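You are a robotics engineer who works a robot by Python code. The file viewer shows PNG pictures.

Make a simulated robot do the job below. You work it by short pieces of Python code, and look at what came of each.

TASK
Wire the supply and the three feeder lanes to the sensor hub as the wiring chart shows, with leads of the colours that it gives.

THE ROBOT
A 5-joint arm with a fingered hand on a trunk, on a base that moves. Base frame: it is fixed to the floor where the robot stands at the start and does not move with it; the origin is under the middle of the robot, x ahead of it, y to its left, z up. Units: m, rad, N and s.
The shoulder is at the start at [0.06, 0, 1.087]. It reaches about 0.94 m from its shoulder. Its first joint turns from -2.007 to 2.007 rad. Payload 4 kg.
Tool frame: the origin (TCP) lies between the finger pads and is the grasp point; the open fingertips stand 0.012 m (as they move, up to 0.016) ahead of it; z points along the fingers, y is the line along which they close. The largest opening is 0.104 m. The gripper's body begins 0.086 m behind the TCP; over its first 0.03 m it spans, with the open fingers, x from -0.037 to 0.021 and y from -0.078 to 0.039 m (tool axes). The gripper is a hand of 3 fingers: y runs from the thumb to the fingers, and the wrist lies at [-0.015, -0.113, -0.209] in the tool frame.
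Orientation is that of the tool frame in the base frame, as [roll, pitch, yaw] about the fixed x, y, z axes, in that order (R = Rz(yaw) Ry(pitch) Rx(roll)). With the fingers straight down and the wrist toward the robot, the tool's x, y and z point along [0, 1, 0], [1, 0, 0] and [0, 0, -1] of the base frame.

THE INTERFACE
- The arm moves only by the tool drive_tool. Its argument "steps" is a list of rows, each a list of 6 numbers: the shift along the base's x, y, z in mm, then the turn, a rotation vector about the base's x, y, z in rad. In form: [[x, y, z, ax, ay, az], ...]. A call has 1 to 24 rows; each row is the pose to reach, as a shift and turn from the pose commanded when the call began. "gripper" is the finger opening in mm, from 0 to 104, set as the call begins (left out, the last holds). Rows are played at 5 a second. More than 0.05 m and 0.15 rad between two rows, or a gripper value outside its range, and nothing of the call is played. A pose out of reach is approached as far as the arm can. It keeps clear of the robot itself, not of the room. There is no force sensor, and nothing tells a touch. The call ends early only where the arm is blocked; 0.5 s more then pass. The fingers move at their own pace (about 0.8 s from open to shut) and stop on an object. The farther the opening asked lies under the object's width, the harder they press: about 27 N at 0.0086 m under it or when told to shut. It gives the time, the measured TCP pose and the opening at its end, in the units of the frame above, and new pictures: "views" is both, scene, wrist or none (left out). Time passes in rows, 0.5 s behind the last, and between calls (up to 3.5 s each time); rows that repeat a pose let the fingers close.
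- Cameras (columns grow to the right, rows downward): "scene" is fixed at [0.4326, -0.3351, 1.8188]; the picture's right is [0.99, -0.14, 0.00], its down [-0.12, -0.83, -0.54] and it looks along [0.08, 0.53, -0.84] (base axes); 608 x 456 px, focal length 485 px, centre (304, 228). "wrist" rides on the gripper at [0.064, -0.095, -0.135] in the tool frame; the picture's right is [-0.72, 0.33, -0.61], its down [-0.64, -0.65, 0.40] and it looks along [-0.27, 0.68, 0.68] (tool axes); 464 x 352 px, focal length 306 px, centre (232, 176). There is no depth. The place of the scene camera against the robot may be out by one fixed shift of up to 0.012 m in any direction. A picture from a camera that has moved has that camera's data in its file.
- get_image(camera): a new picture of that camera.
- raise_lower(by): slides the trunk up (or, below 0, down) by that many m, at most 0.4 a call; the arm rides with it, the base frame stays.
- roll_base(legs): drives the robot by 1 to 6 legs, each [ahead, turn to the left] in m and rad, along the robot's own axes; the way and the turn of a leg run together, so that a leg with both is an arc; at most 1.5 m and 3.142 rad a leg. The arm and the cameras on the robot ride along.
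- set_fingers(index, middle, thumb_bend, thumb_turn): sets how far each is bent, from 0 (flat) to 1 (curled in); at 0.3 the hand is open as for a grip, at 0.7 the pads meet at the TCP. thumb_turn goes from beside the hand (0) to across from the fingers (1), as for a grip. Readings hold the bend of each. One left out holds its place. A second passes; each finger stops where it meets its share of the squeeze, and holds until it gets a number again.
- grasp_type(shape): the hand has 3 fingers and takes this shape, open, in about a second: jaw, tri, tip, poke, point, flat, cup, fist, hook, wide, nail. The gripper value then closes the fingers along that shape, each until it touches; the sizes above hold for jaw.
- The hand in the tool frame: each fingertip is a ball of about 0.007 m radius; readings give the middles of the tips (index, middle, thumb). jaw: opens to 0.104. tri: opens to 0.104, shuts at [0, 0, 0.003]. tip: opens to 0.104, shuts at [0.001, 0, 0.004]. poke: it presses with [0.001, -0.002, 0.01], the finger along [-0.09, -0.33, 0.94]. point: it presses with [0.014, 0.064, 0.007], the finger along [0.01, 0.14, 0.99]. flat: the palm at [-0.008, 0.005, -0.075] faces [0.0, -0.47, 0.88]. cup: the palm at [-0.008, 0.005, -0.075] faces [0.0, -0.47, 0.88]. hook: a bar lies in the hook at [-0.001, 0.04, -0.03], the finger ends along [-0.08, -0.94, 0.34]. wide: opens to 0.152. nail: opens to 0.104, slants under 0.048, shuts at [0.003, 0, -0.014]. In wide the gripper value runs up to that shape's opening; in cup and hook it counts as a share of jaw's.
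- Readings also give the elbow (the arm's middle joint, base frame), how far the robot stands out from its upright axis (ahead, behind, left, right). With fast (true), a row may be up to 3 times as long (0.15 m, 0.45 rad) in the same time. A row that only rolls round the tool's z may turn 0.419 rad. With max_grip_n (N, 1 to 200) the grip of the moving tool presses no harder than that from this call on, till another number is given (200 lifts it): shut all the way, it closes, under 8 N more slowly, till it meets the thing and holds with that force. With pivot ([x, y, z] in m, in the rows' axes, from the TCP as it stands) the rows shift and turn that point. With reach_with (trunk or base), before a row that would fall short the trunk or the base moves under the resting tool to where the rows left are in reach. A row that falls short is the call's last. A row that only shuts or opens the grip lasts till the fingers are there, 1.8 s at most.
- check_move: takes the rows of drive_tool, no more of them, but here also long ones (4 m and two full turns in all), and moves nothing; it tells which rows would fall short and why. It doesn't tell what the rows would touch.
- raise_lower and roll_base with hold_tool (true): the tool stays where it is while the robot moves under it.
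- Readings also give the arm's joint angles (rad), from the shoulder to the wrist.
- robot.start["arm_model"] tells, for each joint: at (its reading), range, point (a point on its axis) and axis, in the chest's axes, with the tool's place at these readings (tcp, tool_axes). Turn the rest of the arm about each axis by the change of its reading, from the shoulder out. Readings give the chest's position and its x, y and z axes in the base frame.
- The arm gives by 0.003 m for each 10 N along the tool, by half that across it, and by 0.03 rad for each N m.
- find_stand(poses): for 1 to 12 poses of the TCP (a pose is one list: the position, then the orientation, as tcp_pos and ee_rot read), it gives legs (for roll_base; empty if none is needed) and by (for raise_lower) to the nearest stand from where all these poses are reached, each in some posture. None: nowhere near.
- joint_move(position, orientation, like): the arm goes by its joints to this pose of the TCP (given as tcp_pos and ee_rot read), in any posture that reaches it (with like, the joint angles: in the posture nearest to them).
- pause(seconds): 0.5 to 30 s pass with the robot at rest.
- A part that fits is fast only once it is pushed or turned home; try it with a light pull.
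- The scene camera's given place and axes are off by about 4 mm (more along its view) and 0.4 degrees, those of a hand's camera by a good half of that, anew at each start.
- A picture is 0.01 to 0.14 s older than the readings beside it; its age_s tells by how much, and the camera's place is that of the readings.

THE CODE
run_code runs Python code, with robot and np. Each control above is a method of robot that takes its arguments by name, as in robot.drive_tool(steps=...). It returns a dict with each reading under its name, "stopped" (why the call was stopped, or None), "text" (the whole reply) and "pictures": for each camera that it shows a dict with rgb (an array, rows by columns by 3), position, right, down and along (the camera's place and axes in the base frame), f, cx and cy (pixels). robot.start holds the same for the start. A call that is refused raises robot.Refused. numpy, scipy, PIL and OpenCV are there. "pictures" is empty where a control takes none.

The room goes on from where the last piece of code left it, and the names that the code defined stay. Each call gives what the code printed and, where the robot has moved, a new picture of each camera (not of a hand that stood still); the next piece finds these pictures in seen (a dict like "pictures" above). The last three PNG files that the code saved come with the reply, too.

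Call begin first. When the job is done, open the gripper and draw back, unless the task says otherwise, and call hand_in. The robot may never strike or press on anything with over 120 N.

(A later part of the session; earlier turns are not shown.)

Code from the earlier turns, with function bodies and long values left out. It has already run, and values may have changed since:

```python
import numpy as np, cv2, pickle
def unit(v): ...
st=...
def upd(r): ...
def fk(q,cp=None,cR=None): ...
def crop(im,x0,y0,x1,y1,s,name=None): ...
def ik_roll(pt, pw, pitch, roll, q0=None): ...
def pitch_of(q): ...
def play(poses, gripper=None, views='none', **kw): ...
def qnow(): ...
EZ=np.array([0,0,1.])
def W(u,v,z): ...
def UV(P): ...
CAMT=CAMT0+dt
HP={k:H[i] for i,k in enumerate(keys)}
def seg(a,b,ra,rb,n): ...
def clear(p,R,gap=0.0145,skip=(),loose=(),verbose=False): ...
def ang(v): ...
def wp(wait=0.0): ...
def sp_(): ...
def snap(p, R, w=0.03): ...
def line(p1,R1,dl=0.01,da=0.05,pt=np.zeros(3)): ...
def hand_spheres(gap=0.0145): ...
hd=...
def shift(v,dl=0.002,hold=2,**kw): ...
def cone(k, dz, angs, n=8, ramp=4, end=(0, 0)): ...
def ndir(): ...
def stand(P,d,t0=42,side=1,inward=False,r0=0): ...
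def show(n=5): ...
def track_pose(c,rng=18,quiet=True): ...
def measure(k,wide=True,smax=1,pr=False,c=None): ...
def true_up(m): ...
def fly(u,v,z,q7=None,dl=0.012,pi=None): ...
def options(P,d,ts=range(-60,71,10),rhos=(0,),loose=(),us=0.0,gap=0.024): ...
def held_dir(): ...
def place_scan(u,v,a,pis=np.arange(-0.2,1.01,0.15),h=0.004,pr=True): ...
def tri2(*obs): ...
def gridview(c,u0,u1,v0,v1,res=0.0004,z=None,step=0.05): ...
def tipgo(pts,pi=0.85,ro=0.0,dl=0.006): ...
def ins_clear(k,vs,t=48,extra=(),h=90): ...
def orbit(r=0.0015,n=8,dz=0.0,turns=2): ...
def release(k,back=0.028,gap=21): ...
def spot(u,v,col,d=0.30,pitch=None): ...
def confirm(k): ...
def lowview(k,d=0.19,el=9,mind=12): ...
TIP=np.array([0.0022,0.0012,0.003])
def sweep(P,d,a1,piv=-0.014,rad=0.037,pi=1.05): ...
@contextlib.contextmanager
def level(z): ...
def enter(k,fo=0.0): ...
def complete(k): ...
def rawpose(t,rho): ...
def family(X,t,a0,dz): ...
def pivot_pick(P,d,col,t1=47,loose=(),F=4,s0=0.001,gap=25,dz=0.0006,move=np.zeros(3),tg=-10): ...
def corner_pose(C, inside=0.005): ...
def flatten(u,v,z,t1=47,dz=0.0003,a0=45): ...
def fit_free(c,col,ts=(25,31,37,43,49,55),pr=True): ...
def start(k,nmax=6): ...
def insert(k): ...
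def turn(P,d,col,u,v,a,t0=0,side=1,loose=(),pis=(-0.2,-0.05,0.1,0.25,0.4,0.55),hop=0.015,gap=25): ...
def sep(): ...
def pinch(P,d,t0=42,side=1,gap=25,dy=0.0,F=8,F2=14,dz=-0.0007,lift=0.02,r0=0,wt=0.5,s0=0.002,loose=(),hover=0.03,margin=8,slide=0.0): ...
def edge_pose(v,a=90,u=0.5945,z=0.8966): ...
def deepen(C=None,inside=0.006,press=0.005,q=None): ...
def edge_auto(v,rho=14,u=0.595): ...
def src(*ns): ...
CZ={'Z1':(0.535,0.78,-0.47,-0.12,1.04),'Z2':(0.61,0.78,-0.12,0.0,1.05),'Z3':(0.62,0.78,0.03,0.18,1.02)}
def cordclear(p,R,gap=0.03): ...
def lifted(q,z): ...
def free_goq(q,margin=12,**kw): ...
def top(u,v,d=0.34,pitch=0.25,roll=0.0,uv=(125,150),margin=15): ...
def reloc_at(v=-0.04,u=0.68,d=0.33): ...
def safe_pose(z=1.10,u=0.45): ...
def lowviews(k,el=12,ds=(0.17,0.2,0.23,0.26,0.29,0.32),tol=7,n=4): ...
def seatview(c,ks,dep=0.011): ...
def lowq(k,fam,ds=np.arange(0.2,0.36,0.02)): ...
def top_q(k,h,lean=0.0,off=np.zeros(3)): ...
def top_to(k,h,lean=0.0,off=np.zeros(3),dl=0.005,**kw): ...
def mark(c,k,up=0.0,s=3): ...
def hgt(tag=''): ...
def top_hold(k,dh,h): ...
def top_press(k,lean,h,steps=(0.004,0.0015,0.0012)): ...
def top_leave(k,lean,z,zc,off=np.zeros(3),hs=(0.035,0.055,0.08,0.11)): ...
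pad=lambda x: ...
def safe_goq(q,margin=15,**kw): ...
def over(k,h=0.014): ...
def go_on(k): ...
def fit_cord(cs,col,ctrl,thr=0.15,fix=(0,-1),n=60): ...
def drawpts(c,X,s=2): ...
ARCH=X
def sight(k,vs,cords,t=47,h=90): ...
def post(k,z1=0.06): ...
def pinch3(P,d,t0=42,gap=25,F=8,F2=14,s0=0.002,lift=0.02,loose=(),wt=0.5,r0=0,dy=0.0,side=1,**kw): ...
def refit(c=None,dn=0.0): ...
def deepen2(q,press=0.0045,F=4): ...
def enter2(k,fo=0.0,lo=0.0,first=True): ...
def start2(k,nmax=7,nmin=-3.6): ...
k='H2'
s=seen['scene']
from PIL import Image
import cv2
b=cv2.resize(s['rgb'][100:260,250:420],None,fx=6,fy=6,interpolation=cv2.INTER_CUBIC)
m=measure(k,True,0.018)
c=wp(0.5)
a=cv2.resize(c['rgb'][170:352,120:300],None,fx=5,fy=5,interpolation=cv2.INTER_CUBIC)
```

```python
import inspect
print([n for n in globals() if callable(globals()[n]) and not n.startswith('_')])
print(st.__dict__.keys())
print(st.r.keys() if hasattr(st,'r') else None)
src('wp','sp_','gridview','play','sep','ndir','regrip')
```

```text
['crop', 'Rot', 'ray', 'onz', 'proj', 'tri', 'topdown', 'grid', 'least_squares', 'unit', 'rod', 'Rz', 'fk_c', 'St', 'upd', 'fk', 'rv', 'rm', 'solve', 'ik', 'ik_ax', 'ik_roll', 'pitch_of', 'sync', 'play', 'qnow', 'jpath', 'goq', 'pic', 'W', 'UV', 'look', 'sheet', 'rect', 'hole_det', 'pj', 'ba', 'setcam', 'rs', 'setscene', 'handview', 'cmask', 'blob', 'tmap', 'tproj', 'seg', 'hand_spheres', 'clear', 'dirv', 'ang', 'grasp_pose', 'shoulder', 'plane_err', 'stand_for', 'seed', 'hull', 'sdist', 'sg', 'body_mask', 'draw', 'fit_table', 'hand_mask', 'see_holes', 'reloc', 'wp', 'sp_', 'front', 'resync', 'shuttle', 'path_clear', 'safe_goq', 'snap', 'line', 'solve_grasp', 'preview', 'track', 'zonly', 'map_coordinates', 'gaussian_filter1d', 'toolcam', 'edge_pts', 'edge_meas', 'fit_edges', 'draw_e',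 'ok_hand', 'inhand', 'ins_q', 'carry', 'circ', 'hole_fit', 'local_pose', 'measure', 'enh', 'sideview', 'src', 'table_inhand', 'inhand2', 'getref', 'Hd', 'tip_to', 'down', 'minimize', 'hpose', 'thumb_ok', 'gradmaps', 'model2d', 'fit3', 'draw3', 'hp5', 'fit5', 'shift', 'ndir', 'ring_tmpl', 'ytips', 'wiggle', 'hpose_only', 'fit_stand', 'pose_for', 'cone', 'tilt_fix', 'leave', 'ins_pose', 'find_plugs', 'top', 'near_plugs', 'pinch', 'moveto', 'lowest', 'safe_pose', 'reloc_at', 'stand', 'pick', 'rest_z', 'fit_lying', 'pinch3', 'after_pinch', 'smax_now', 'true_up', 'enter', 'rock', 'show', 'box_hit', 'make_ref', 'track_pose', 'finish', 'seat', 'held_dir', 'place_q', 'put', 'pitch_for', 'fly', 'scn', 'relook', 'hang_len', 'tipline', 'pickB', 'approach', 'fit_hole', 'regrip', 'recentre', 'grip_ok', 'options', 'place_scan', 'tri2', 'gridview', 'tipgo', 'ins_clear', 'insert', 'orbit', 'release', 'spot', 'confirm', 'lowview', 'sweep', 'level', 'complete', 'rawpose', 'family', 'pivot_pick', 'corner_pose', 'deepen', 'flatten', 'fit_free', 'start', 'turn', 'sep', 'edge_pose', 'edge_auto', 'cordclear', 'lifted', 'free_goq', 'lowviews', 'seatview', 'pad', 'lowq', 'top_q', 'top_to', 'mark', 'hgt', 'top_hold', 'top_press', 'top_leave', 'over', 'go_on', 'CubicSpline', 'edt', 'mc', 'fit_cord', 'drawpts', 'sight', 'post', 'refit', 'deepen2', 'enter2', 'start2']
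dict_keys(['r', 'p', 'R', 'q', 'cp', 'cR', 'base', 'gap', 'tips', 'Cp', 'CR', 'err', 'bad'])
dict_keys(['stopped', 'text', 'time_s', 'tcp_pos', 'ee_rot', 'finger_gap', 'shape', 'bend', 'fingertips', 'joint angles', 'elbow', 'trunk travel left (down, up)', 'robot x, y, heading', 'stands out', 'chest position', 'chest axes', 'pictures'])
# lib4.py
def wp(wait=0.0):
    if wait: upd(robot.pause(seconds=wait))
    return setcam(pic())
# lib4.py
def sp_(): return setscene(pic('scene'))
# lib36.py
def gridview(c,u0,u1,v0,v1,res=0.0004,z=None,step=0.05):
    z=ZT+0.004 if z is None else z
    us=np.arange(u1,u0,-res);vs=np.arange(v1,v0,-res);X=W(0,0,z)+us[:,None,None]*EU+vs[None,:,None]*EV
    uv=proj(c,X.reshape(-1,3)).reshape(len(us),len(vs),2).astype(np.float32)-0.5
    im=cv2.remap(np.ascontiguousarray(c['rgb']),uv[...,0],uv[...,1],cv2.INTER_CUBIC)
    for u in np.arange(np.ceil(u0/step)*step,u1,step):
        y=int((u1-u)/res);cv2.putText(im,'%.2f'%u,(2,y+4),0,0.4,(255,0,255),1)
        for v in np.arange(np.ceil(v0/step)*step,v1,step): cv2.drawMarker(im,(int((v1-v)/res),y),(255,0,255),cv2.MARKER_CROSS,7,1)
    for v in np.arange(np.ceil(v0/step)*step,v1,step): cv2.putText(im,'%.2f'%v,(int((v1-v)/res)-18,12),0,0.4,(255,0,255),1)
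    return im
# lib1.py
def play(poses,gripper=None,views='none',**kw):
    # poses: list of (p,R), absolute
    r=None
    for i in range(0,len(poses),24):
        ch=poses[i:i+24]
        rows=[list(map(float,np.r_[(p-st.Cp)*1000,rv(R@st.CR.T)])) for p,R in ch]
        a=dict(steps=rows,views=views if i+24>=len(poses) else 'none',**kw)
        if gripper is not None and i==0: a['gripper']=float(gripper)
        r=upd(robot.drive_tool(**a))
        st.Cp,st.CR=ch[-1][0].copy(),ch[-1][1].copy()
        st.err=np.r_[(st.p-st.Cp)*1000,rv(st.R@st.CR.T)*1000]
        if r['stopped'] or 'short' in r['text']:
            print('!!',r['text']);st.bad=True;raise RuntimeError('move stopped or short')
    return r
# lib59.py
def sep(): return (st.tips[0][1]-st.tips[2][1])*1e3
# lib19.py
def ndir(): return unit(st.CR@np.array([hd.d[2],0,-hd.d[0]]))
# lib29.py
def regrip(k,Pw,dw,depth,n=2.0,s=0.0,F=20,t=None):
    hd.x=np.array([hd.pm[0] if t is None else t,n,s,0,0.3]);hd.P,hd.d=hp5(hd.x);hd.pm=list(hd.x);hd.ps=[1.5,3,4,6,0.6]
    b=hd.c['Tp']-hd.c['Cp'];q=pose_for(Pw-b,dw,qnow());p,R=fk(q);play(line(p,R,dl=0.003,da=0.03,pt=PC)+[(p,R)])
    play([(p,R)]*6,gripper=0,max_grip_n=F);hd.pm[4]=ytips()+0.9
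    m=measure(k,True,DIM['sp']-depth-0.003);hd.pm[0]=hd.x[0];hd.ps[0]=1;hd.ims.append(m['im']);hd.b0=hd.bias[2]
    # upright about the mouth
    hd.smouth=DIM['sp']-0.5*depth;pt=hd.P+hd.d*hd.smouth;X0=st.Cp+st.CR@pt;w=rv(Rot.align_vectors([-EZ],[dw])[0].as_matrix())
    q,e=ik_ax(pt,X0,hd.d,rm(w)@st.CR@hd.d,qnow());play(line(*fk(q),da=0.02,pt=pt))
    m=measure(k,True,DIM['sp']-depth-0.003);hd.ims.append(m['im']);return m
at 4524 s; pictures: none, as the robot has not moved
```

```python
import glob,re,os
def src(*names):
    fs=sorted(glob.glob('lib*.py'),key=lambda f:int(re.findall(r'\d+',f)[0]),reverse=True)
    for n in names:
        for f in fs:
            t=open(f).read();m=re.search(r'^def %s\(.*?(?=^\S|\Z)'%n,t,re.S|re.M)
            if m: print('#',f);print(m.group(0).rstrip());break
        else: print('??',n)
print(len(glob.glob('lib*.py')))
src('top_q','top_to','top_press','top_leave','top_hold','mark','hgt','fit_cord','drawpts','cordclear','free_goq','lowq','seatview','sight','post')
for t in st.tips: print(UV(st.p+st.R@np.array(t)), (st.p+st.R@np.array(t))[2])
print(UV(HP['H2']),HP['H2'][2],qnow(),stand)
```

```text
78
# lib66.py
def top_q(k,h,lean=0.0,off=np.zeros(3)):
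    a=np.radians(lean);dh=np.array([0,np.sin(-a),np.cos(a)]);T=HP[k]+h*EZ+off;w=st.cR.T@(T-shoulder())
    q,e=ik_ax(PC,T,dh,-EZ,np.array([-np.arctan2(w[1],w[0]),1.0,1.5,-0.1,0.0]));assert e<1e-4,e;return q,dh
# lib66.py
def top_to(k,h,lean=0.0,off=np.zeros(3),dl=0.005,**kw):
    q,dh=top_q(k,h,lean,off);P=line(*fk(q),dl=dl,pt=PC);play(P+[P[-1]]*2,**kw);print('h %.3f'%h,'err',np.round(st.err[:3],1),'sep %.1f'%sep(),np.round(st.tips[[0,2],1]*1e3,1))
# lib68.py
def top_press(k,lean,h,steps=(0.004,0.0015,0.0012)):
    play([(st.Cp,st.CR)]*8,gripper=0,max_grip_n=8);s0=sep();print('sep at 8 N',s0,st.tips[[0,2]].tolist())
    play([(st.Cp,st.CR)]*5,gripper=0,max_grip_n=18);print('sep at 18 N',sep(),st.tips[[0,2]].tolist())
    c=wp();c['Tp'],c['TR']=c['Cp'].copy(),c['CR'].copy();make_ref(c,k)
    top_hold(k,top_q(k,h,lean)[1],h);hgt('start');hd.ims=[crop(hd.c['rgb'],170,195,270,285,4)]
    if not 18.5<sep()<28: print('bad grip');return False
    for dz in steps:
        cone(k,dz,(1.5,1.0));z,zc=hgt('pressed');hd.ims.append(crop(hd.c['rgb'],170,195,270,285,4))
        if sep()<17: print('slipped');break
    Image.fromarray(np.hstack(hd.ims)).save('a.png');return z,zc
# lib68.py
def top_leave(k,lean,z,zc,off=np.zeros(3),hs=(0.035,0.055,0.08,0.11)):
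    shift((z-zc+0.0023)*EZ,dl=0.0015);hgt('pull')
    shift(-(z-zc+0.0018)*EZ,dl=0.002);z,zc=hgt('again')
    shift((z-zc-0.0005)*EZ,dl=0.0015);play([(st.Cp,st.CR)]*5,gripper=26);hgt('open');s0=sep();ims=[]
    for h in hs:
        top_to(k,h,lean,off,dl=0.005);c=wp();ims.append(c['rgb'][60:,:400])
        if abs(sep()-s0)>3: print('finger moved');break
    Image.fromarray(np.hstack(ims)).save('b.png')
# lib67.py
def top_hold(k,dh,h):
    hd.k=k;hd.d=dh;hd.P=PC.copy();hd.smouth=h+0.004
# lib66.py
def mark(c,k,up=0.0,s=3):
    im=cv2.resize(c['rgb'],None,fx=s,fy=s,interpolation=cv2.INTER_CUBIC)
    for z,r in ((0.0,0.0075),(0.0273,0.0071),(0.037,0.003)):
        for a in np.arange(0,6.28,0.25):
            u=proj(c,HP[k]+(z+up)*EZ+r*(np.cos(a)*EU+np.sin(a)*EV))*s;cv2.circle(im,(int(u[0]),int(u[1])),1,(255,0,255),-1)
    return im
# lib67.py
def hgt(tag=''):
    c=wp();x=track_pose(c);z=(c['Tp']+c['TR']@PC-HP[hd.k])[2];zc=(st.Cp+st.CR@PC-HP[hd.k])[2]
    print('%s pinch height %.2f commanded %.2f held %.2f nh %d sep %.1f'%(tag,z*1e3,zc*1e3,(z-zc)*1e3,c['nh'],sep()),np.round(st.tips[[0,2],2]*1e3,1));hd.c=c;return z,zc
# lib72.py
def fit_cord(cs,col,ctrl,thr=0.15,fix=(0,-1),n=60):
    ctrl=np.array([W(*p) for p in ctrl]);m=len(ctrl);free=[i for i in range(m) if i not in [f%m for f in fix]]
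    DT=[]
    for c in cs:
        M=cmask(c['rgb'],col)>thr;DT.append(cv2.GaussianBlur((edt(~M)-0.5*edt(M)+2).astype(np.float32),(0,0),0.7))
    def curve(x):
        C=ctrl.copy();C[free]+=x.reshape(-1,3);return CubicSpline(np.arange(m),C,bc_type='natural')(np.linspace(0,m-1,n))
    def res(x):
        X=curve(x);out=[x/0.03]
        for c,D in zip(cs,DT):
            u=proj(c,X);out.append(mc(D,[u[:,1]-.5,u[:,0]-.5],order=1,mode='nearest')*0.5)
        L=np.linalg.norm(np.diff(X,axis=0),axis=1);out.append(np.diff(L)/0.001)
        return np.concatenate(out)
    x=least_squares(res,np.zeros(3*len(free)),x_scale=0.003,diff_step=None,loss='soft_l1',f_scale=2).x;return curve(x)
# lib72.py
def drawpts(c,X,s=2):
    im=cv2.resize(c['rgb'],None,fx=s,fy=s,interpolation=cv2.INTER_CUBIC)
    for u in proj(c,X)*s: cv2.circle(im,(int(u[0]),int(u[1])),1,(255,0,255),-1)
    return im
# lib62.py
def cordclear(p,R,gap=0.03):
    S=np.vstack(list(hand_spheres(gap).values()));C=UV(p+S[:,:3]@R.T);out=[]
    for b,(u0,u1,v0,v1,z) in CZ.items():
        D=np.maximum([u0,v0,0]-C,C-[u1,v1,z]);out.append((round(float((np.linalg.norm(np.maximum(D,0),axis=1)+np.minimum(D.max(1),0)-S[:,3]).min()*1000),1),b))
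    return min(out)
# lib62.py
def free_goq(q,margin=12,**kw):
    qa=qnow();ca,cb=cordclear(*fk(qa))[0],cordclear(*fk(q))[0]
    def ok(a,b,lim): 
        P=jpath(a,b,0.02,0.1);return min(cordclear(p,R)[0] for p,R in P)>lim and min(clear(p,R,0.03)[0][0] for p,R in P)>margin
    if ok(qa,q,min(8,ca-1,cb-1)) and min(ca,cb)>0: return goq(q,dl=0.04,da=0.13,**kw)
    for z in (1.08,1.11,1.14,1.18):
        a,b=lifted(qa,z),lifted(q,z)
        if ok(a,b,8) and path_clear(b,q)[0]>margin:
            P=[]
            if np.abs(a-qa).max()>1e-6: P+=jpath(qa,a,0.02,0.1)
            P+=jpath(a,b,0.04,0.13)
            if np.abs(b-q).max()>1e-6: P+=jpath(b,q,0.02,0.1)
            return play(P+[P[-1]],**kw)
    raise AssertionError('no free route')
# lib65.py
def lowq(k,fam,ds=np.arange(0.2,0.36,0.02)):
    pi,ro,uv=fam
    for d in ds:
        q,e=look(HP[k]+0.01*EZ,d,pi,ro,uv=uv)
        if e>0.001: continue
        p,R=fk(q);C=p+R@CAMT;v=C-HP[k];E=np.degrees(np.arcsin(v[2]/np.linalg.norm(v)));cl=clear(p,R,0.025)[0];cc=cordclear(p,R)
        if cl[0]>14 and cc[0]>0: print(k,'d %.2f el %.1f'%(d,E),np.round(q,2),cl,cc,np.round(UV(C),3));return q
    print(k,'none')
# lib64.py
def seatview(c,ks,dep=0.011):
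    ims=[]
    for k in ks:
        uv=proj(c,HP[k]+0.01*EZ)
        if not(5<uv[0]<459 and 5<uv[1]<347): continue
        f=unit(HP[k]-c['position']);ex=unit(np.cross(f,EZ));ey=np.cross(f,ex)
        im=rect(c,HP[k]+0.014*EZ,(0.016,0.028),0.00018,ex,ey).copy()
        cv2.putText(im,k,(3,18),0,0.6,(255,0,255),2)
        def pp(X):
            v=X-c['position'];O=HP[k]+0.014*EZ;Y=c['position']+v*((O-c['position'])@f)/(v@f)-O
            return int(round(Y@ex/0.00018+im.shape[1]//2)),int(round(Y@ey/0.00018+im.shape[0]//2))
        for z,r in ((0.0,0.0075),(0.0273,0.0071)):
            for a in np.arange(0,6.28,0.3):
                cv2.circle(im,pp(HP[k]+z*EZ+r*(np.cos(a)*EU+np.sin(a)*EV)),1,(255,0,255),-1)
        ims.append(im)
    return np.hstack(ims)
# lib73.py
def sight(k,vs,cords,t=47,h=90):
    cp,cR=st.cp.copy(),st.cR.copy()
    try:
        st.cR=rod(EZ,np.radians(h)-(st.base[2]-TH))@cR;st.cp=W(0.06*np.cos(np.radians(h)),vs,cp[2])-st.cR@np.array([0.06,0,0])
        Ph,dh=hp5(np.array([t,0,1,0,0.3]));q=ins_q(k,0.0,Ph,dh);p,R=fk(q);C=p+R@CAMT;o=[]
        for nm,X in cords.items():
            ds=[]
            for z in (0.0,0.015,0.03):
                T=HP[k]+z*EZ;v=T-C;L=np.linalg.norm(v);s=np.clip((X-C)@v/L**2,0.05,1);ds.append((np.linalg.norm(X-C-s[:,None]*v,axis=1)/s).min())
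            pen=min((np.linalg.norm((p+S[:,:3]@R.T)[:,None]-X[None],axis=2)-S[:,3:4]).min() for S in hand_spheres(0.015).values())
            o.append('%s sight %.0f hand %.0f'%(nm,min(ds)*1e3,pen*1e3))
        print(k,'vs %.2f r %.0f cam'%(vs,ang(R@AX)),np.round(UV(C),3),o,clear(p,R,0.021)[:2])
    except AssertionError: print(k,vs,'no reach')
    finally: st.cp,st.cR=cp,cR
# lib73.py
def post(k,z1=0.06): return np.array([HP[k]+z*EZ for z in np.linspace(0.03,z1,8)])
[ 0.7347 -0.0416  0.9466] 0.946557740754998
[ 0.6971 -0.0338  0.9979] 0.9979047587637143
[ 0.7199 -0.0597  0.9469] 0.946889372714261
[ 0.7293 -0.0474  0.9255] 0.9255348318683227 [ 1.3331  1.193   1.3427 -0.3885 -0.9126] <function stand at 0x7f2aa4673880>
at 4524 s; pictures: none, as the robot has not moved
```

```python
H2pose=(st.Cp.copy(),st.CR.copy());H2x=hd.x.copy();H2P,H2d=hd.P.copy(),hd.d.copy()
cA=wp();track_pose(cA)
play([(st.Cp,st.CR)]*4,gripper=21);c=wp();track_pose(c)
n=unit(ndir()*[1,1,0]);print(ang(n));R=st.CR.copy();p=st.Cp.copy()
q,e=snap(p+0.016*n+0.011*EZ,R);play(line(*fk(q),dl=0.004));c1=wp(0.5);track_pose(c1);print(sep())
Image.fromarray(np.hstack([crop(c['rgb'],100,80,340,352,2.5),crop(c1['rgb'],100,80,340,352,2.5)])).save('a.png')
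s=sp_();crop(s['rgb'],250,100,420,260,6,'b.png')
```

```text
142.9758875660444
36.50000000000001
at 4528 s; pictures: scene, wrist, a.png, b.png
```

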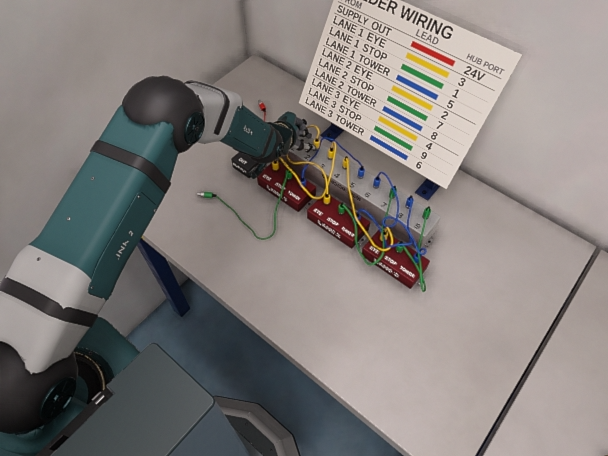

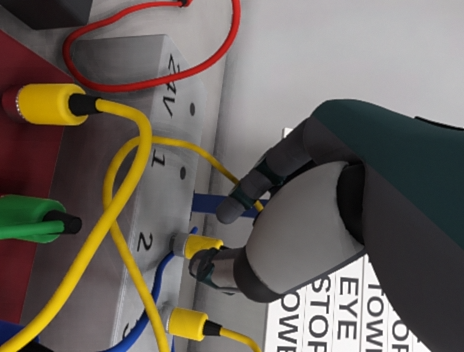

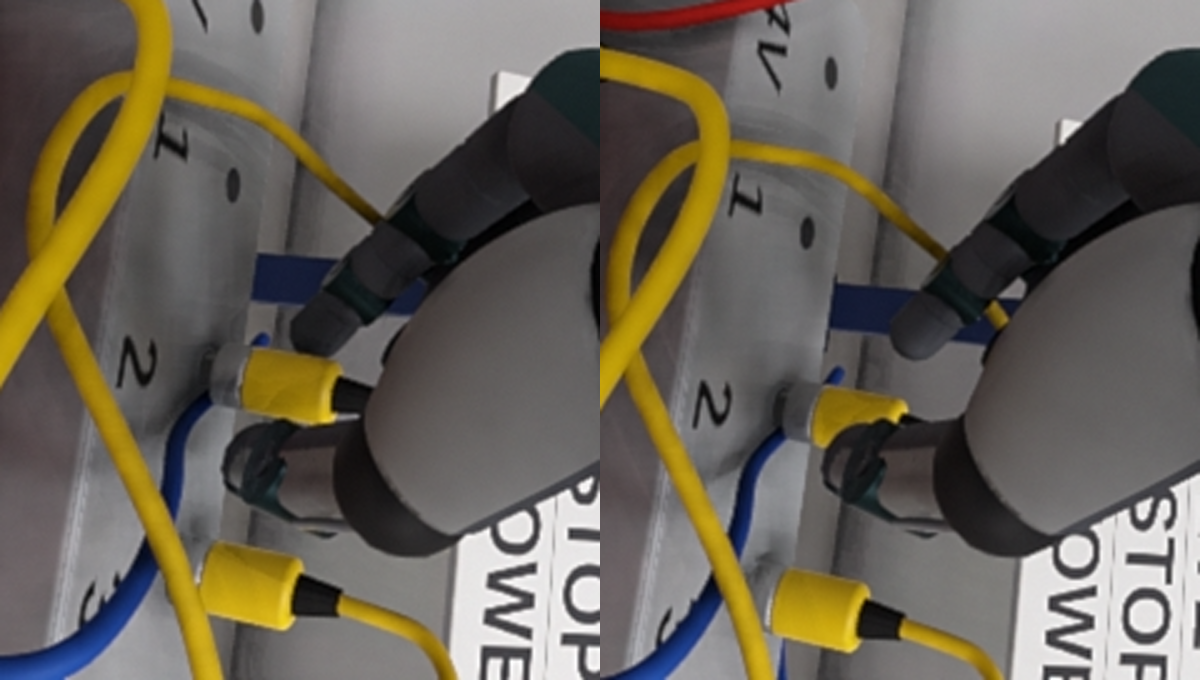

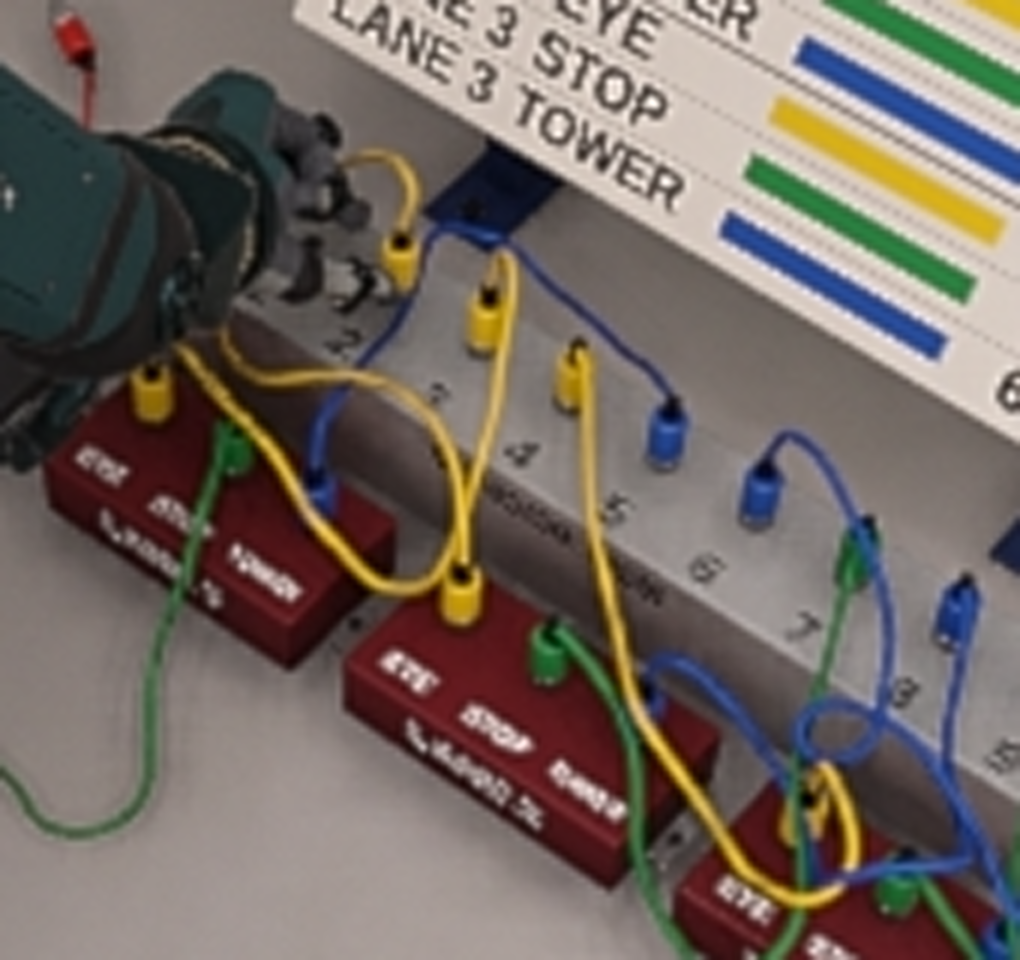

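```python
q,e=snap(p+0.03*n+0.03*EZ,R);play(line(*fk(q),dl=0.006));c2=wp(0.5);track_pose(c2)
q,e=snap(p+0.053*n+0.09*EZ,R);play(line(*fk(q),dl=0.012));c3=wp(0.5);track_pose(c3);print(sep())
Image.fromarray(np.hstack([crop(c2['rgb'],60,60,340,352,2.2),crop(c3['rgb'],60,60,340,352,2.2)])).save('a.png')
s=sp_();crop(s['rgb'],250,100,420,260,6,'b.png')
```

```text
36.50000000000001
at 4532 s; pictures: scene, wrist, a.png, b.png
```

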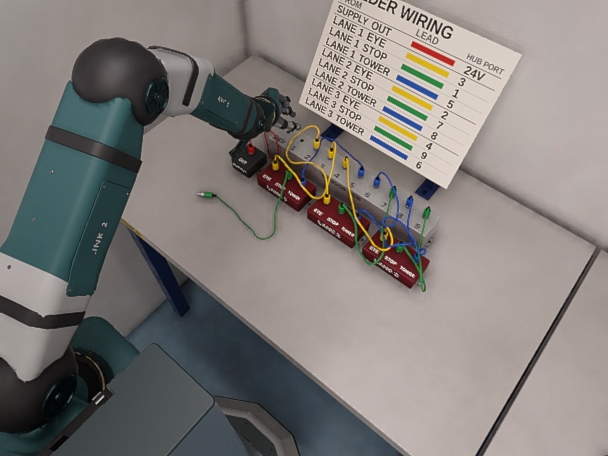

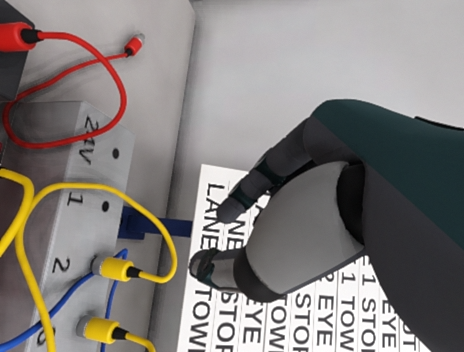

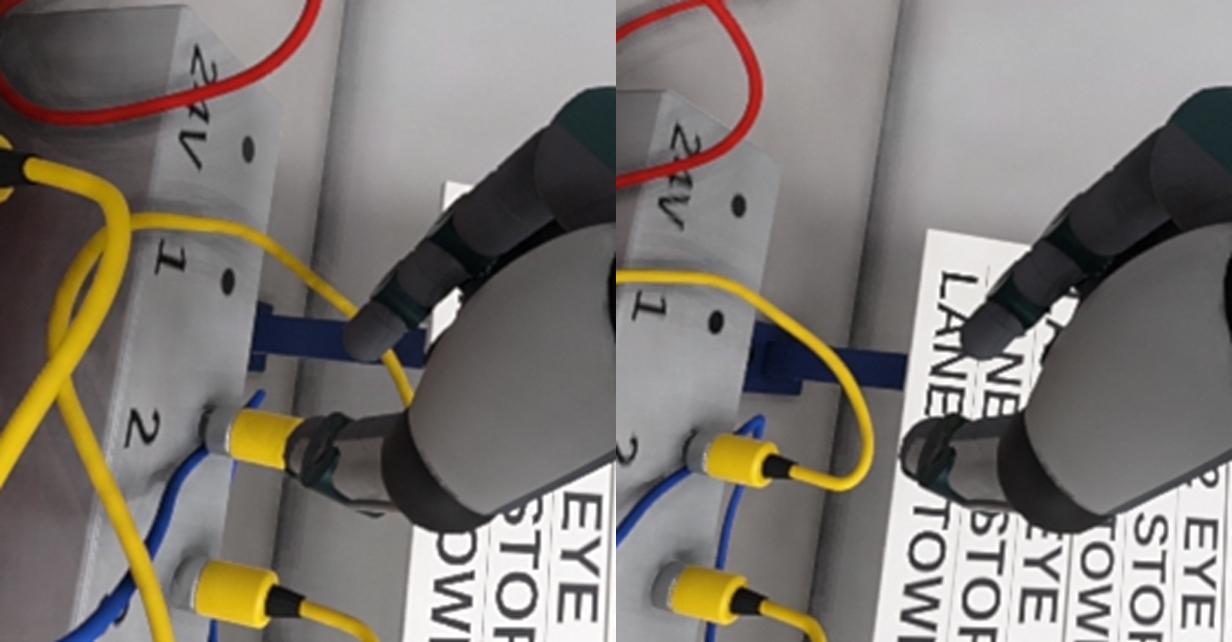

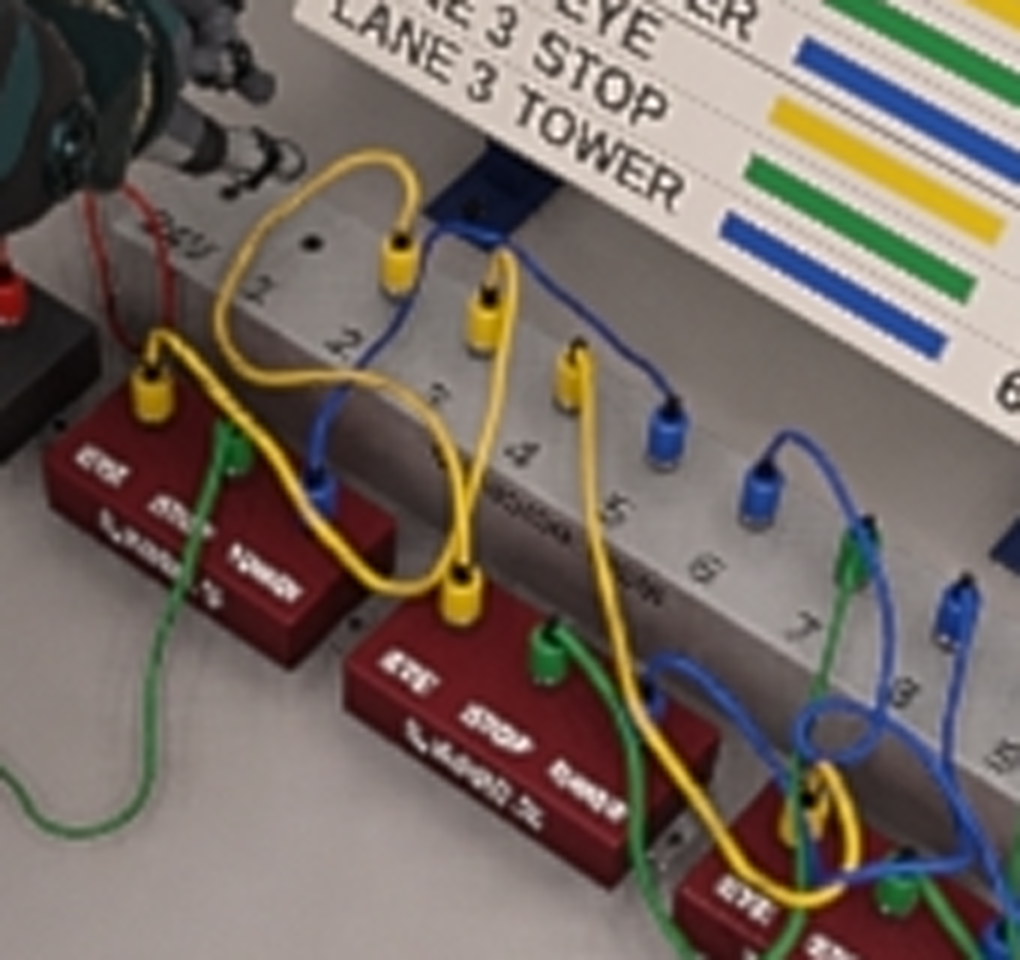

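```python
cs=[s,c1,c2,c3]
BL=fit_cord(cs,'b',[(0.634,-0.083,0.935),(0.640,-0.080,0.953),(0.665,-0.073,0.948),(0.69,-0.066,0.935),(0.712,-0.061,0.929),(0.735,-0.053,0.928),(0.76,-0.043,0.928),(0.777,-0.055,0.93),(0.775,-0.085,0.935),(0.765,-0.12,0.945),(0.75,-0.155,0.965),(0.7295,-0.182,0.965)],n=90)
print(np.round(UV(BL)[::4],3))
YL=fit_cord(cs,'y',[(0.7295,-0.047,0.968),(0.733,-0.043,0.99),(0.742,-0.02,0.99),(0.735,0.005,0.965),(0.715,0.015,0.945),(0.68,0.012,0.935),(0.655,-0.02,0.94),(0.655,-0.06,0.955),(0.655,-0.10,0.97),(0.645,-0.14,0.97),(0.634,-0.157,0.935)],n=90)
print(np.round(UV(YL)[::4],3))
X=np.vstack([BL,YL])
Image.fromarray(drawpts(s,X,5)[500:1300,1250:2100]).save('a.png')
Image.fromarray(np.hstack([drawpts(c_,X,2)[100:,:600] for c_ in (c1,c3)])).save('b.png')
```

```text
[[ 0.634 -0.083  0.935]
 [ 0.648 -0.08   0.946]
 [ 0.656 -0.078  0.953]
 [ 0.656 -0.077  0.954]
 [ 0.657 -0.077  0.951]
 [ 0.672 -0.073  0.946]
 [ 0.692 -0.067  0.94 ]
 [ 0.705 -0.062  0.934]
 [ 0.71  -0.06   0.93 ]
 [ 0.709 -0.062  0.93 ]
 [ 0.713 -0.061  0.93 ]
 [ 0.732 -0.053  0.928]
 [ 0.756 -0.041  0.926]
 [ 0.773 -0.036  0.924]
 [ 0.784 -0.038  0.918]
 [ 0.794 -0.046  0.904]
 [ 0.796 -0.067  0.895]
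 [ 0.783 -0.109  0.908]
 [ 0.769 -0.147  0.926]
 [ 0.77  -0.151  0.926]
 [ 0.775 -0.138  0.919]
 [ 0.764 -0.146  0.93 ]
 [ 0.737 -0.174  0.957]]
[[ 0.729 -0.047  0.968]
 [ 0.742 -0.029  0.972]
 [ 0.749 -0.018  0.976]
 [ 0.748 -0.017  0.979]
 [ 0.741 -0.021  0.979]
 [ 0.738 -0.017  0.974]
 [ 0.739 -0.006  0.963]
 [ 0.734  0.004  0.952]
 [ 0.723  0.009  0.942]
 [ 0.712  0.011  0.936]
 [ 0.706  0.011  0.936]
 [ 0.697  0.009  0.935]
 [ 0.677  0.003  0.93 ]
 [ 0.658 -0.012  0.927]
 [ 0.652 -0.036  0.937]
 [ 0.658 -0.06   0.951]
 [ 0.662 -0.064  0.951]
 [ 0.661 -0.05   0.936]
 [ 0.663 -0.046  0.931]
 [ 0.67  -0.068  0.947]
 [ 0.673 -0.1    0.963]
 [ 0.661 -0.128  0.959]
 [ 0.64  -0.151  0.94 ]]
at 4532 s; pictures: a.png, b.png
```

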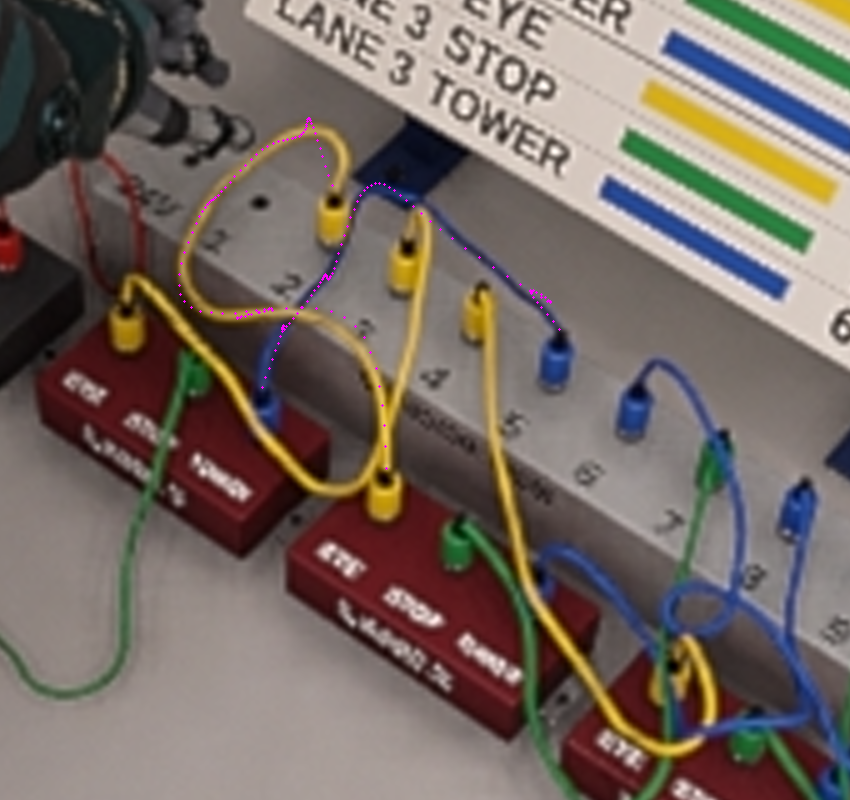

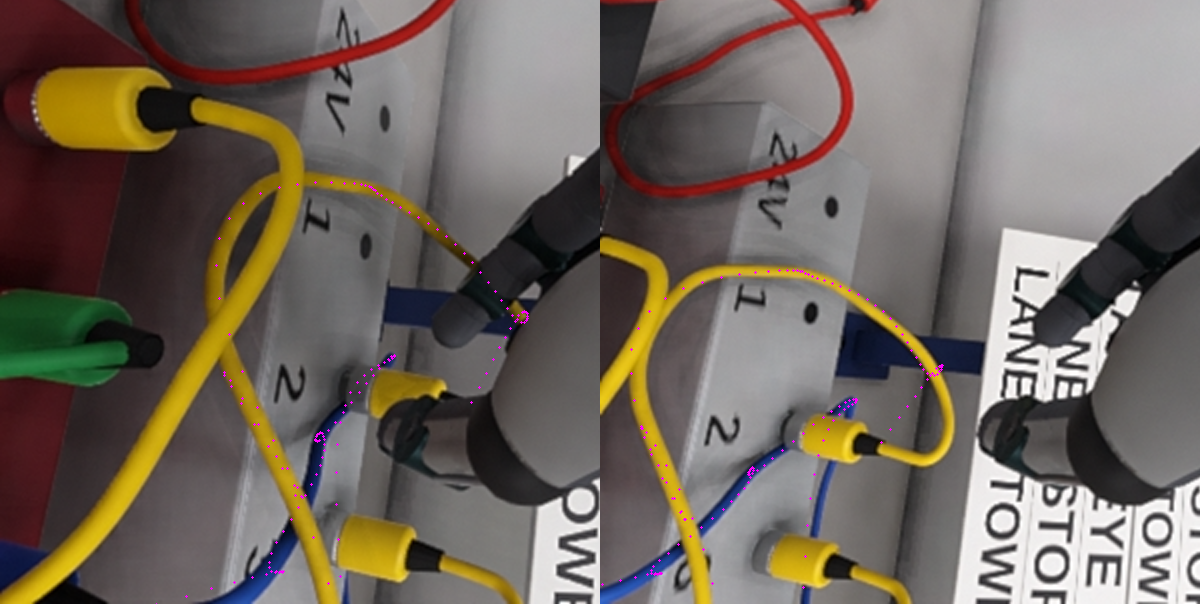

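```python
print(TIP,CZ)
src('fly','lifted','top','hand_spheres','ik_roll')
q=qnow();print(q,pitch_of(q),UV(st.p))
for pi in (0.6,0.7,0.85,1.0):
    qq,e=ik_roll(TIP,W(0.705,-0.045,0.934),pi,0.0,q);p_,R_=fk(qq)
    print(pi,e,np.round(qq,2),'finger',np.round(UV(R_@np.array([-0.09,-0.33,0.94])+W(0,0,0)),2),'cam',np.round(UV(p_+R_@CAMT),3),clear(p_,R_,0.0)[:3])
```

```text
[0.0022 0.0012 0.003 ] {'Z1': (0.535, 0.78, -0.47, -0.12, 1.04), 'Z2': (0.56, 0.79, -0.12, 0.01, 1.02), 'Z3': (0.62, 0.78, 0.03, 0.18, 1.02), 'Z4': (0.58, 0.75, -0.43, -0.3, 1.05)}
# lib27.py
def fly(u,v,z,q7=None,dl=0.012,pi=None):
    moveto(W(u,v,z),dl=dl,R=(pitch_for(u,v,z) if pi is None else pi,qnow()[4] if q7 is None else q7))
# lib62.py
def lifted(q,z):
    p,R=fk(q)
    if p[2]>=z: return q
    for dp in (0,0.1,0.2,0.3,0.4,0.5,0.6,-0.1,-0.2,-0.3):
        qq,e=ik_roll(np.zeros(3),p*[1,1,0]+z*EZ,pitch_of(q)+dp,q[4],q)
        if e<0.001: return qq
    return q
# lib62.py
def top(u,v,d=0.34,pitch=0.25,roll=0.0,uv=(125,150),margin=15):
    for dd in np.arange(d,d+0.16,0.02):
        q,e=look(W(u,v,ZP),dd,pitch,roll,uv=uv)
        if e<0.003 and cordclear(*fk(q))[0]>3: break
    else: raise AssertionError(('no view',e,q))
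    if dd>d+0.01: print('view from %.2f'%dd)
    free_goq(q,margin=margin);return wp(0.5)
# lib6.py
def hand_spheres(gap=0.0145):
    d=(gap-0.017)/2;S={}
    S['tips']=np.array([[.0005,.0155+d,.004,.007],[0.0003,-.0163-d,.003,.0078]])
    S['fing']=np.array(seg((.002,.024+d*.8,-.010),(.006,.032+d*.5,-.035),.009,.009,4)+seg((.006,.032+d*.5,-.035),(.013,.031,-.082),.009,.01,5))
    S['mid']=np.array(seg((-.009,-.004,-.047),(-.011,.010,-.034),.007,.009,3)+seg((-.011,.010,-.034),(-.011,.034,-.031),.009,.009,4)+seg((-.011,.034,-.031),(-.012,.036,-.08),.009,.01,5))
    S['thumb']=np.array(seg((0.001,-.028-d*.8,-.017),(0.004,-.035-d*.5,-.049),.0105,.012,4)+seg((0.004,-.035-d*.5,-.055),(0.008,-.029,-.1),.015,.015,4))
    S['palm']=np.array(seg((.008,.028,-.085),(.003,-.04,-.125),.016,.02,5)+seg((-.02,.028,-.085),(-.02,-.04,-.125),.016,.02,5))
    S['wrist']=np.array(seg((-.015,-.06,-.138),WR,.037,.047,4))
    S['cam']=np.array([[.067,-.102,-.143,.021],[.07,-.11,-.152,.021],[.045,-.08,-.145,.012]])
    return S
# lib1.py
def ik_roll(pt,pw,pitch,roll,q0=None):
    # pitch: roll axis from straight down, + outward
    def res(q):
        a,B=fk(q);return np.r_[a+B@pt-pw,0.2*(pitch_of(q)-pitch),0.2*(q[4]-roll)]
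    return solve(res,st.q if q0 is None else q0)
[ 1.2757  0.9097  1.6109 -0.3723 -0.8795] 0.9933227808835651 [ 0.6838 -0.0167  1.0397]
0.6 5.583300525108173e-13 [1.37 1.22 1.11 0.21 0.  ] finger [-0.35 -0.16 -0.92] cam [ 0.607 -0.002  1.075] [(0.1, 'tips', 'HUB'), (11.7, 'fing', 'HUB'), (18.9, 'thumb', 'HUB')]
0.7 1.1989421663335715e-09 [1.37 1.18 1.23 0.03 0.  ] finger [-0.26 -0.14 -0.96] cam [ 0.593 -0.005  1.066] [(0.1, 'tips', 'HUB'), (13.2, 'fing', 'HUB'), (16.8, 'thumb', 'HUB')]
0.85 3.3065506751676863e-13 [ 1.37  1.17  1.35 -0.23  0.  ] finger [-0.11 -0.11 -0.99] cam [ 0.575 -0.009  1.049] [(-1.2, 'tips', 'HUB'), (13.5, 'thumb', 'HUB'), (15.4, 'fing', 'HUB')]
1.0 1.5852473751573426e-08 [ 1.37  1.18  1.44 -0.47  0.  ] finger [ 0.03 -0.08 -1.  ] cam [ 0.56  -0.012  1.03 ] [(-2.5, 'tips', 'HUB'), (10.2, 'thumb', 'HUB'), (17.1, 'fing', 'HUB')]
at 4532 s; pictures: none, as the robot has not moved
```

```python
fly(0.69,-0.03,1.08,pi=0.9,dl=0.015)
fly(0.70,-0.04,1.08,q7=0.0,pi=0.9)
upd(robot.grasp_type(shape='poke'));print(st.tips)
tipgo([(0.703,-0.040,1.03),(0.703,-0.040,0.985)],pi=0.9,dl=0.012)
c=wp(0.5);print(UV(st.p+st.R@TIP))
Image.fromarray(drawpts(c,np.vstack([BL,[HP['H1'],HP['H2'],W(0.703,-0.040,0.9256)]]),2)).save('a.png')
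s=sp_();crop(s['rgb'],250,100,420,260,6,'b.png')
```

```text
[[ 0.0022  0.0021  0.0039]
 [-0.0091 -0.0028 -0.0436]
 [ 0.0109  0.0011 -0.0384]]
[ 0.7032 -0.0404  0.9838]
at 4540 s; pictures: scene, wrist, a.png, b.png
```

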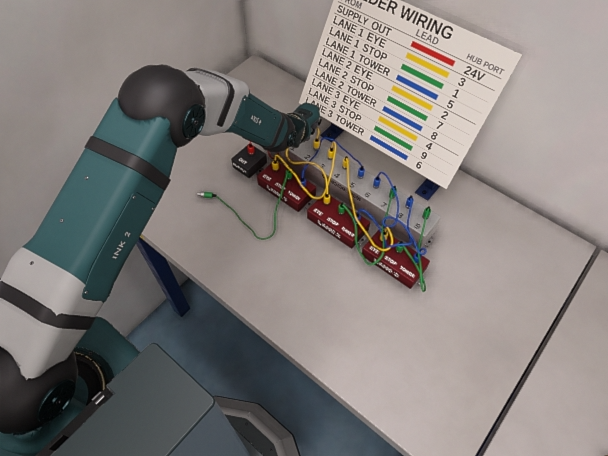

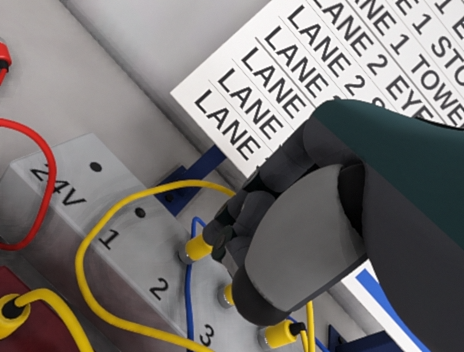

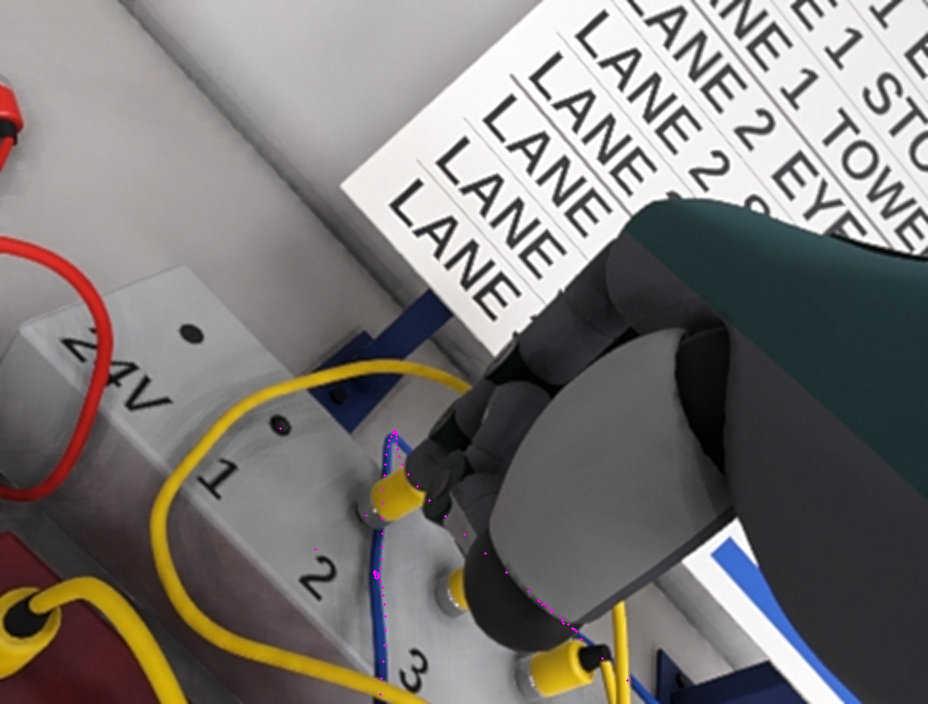

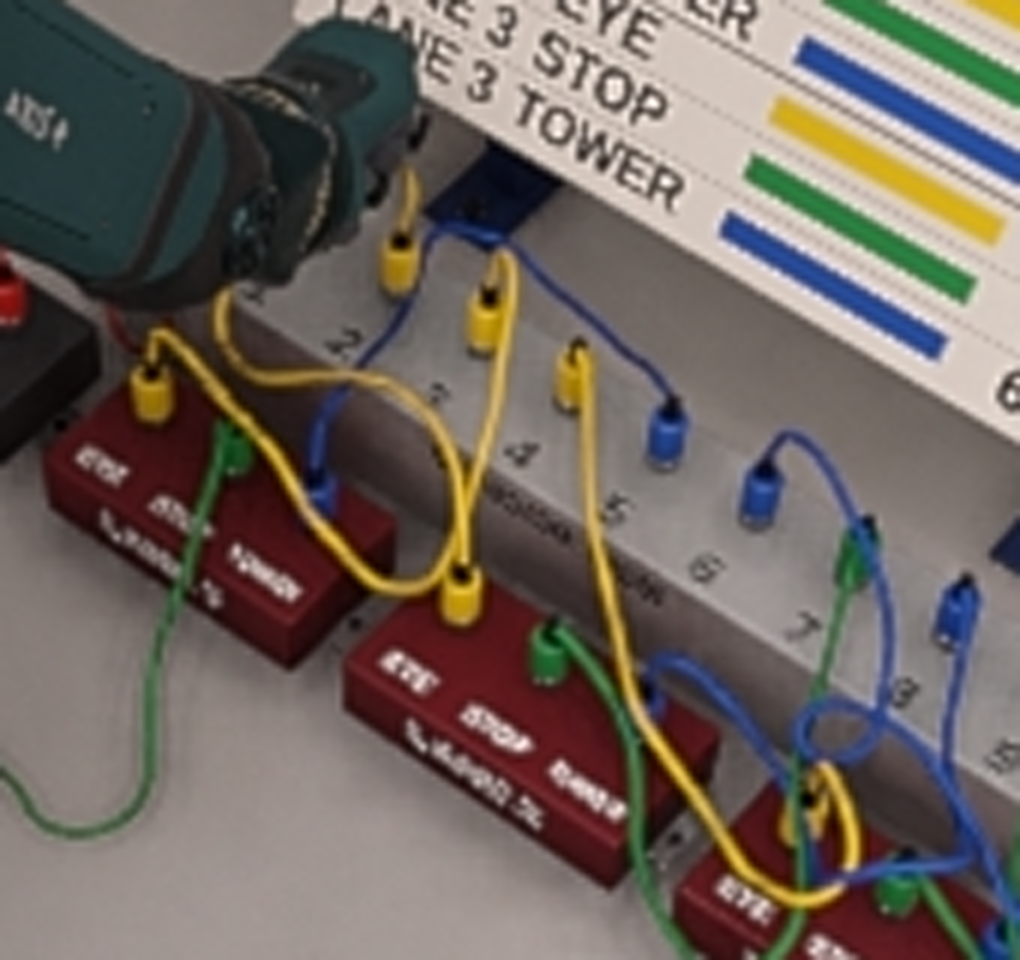

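```python
def poke_sph():
    S=hand_spheres(0.0145);o={}
    o['fing']=np.array(seg(TIP,(.004,.012,-.015),.007,.008,3)+seg((.004,.012,-.015),(.007,.026,-.036),.008,.009,4)+seg((.007,.026,-.036),(.013,.031,-.082),.009,.01,5))
    o['mid']=S['mid']
    o['thumb']=np.array(seg((.011,.001,-.038),(.008,-.03,-.05),.008,.013,4)+seg((.008,-.035,-.058),(.008,-.029,-.1),.016,.016,4))
    for k_ in ('palm','wrist','cam'): o[k_]=S[k_]
    return o
def dist_to(p,R,X,SS):
    return min((round(float((np.linalg.norm((p+S[:,:3]@R.T)[:,None]-X[None],axis=2)-S[:,3:4]).min()*1e3),1),nm) for nm,S in SS.items())
colm=lambda k,z0,z1:np.array([HP[k]+z*EZ for z in np.linspace(z0,z1,10)])
for pi in (0.9,1.0,1.1,1.2,1.3):
  for v in (-0.042,-0.055,-0.07):
    qq,e=ik_roll(TIP,W(0.704,v,0.9345),pi,0.0,qnow());p_,R_=fk(qq);SS=poke_sph()
    print(pi,v,'H2 axis',dist_to(p_,R_,colm('H2',0,0.065),SS),'H3',dist_to(p_,R_,colm('H3',0,0.075),SS),'Y',dist_to(p_,R_,YL[40:],SS),'arch',dist_to(p_,R_,ARCH,SS),'1T',dist_to(p_,R_,colm('1T',0,0.05),SS))
print(np.round(UV(ARCH)[::5],3))
```

```text
0.9 -0.042 H2 axis (-6.0, 'mid') H3 (26.7, 'palm') Y (17.9, 'thumb') arch (-2.9, 'fing') 1T (40.2, 'thumb')
0.9 -0.055 H2 axis (3.5, 'fing') H3 (18.2, 'mid') Y (12.5, 'thumb') arch (-3.3, 'thumb') 1T (33.1, 'thumb')
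0.9 -0.07 H2 axis (10.8, 'fing') H3 (3.4, 'mid') Y (12.0, 'thumb') arch (-9.9, 'thumb') 1T (27.8, 'thumb')
1.0 -0.042 H2 axis (-3.2, 'mid') H3 (29.9, 'palm') Y (13.5, 'thumb') arch (-3.1, 'fing') 1T (34.6, 'thumb')
1.0 -0.055 H2 axis (8.0, 'fing') H3 (18.9, 'mid') Y (8.4, 'thumb') arch (-1.2, 'thumb') 1T (26.9, 'thumb')
1.0 -0.07 H2 axis (14.5, 'fing') H3 (4.4, 'mid') Y (8.3, 'thumb') arch (-11.3, 'thumb') 1T (21.0, 'thumb')
1.1 -0.042 H2 axis (1.2, 'mid') H3 (32.0, 'mid') Y (9.3, 'thumb') arch (-2.6, 'fing') 1T (29.3, 'thumb')
1.1 -0.055 H2 axis (11.2, 'mid') H3 (19.6, 'mid') Y (4.6, 'thumb') arch (-0.4, 'fing') 1T (20.9, 'thumb')
1.1 -0.07 H2 axis (18.2, 'fing') H3 (6.1, 'mid') Y (5.1, 'thumb') arch (-10.0, 'thumb') 1T (14.3, 'thumb')
1.2 -0.042 H2 axis (5.3, 'mid') H3 (32.6, 'mid') Y (5.2, 'thumb') arch (-2.7, 'fing') 1T (24.6, 'thumb')
1.2 -0.055 H2 axis (14.0, 'mid') H3 (20.5, 'mid') Y (1.8, 'thumb') arch (-1.3, 'fing') 1T (15.3, 'thumb')
1.2 -0.07 H2 axis (22.2, 'fing') H3 (8.5, 'mid') Y (1.2, 'thumb') arch (-10.3, 'thumb') 1T (7.5, 'thumb')
1.3 -0.042 H2 axis (9.7, 'mid') H3 (33.3, 'mid') Y (2.0, 'thumb') arch (-1.2, 'fing') 1T (20.8, 'thumb')
1.3 -0.055 H2 axis (17.5, 'mid') H3 (22.0, 'mid') Y (-1.2, 'thumb') arch (-2.9, 'fing') 1T (10.4, 'thumb')
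1.3 -0.07 H2 axis (26.5, 'fing') H3 (11.8, 'mid') Y (-1.7, 'thumb') arch (-9.9, 'thumb') 1T (0.9, 'thumb')
[[ 0.634 -0.083  0.934]
 [ 0.64  -0.081  0.954]
 [ 0.649 -0.076  0.97 ]
 [ 0.665 -0.066  0.978]
 [ 0.688 -0.051  0.984]
 [ 0.72  -0.036  0.984]
 [ 0.759 -0.03   0.972]
 [ 0.78  -0.043  0.96 ]
 [ 0.771 -0.074  0.957]
 [ 0.757 -0.107  0.96 ]
 [ 0.748 -0.135  0.963]
 [ 0.738 -0.162  0.963]]
at 4540 s; pictures: none, as the robot has not moved
```

```python
tipgo([(0.699,-0.046,0.975),(0.699,-0.046,0.95)],pi=1.1,dl=0.006);c=wp(0.5);ims=[c['rgb'][130:,60:330]];print(UV(st.p+st.R@TIP))
tipgo([(0.699,-0.047,0.9365)],pi=1.1,dl=0.004);c=wp(0.5);ims.append(c['rgb'][130:,60:330]);print(UV(st.p+st.R@TIP))
tipgo([(0.701,-0.062,0.9365)],pi=1.1,dl=0.003);c=wp(0.5);ims.append(c['rgb'][130:,60:330]);print(UV(st.p+st.R@TIP))
Image.fromarray(cv2.resize(np.hstack(ims),None,fx=2,fy=2,interpolation=cv2.INTER_CUBIC)).save('a.png')
s=sp_();crop(s['rgb'],250,100,420,260,6,'b.png')
```

```text
[ 0.6982 -0.0459  0.95  ]
[ 0.6987 -0.0467  0.9364]
[ 0.6999 -0.0629  0.9363]
at 4547 s; pictures: scene, wrist, a.png, b.png
```

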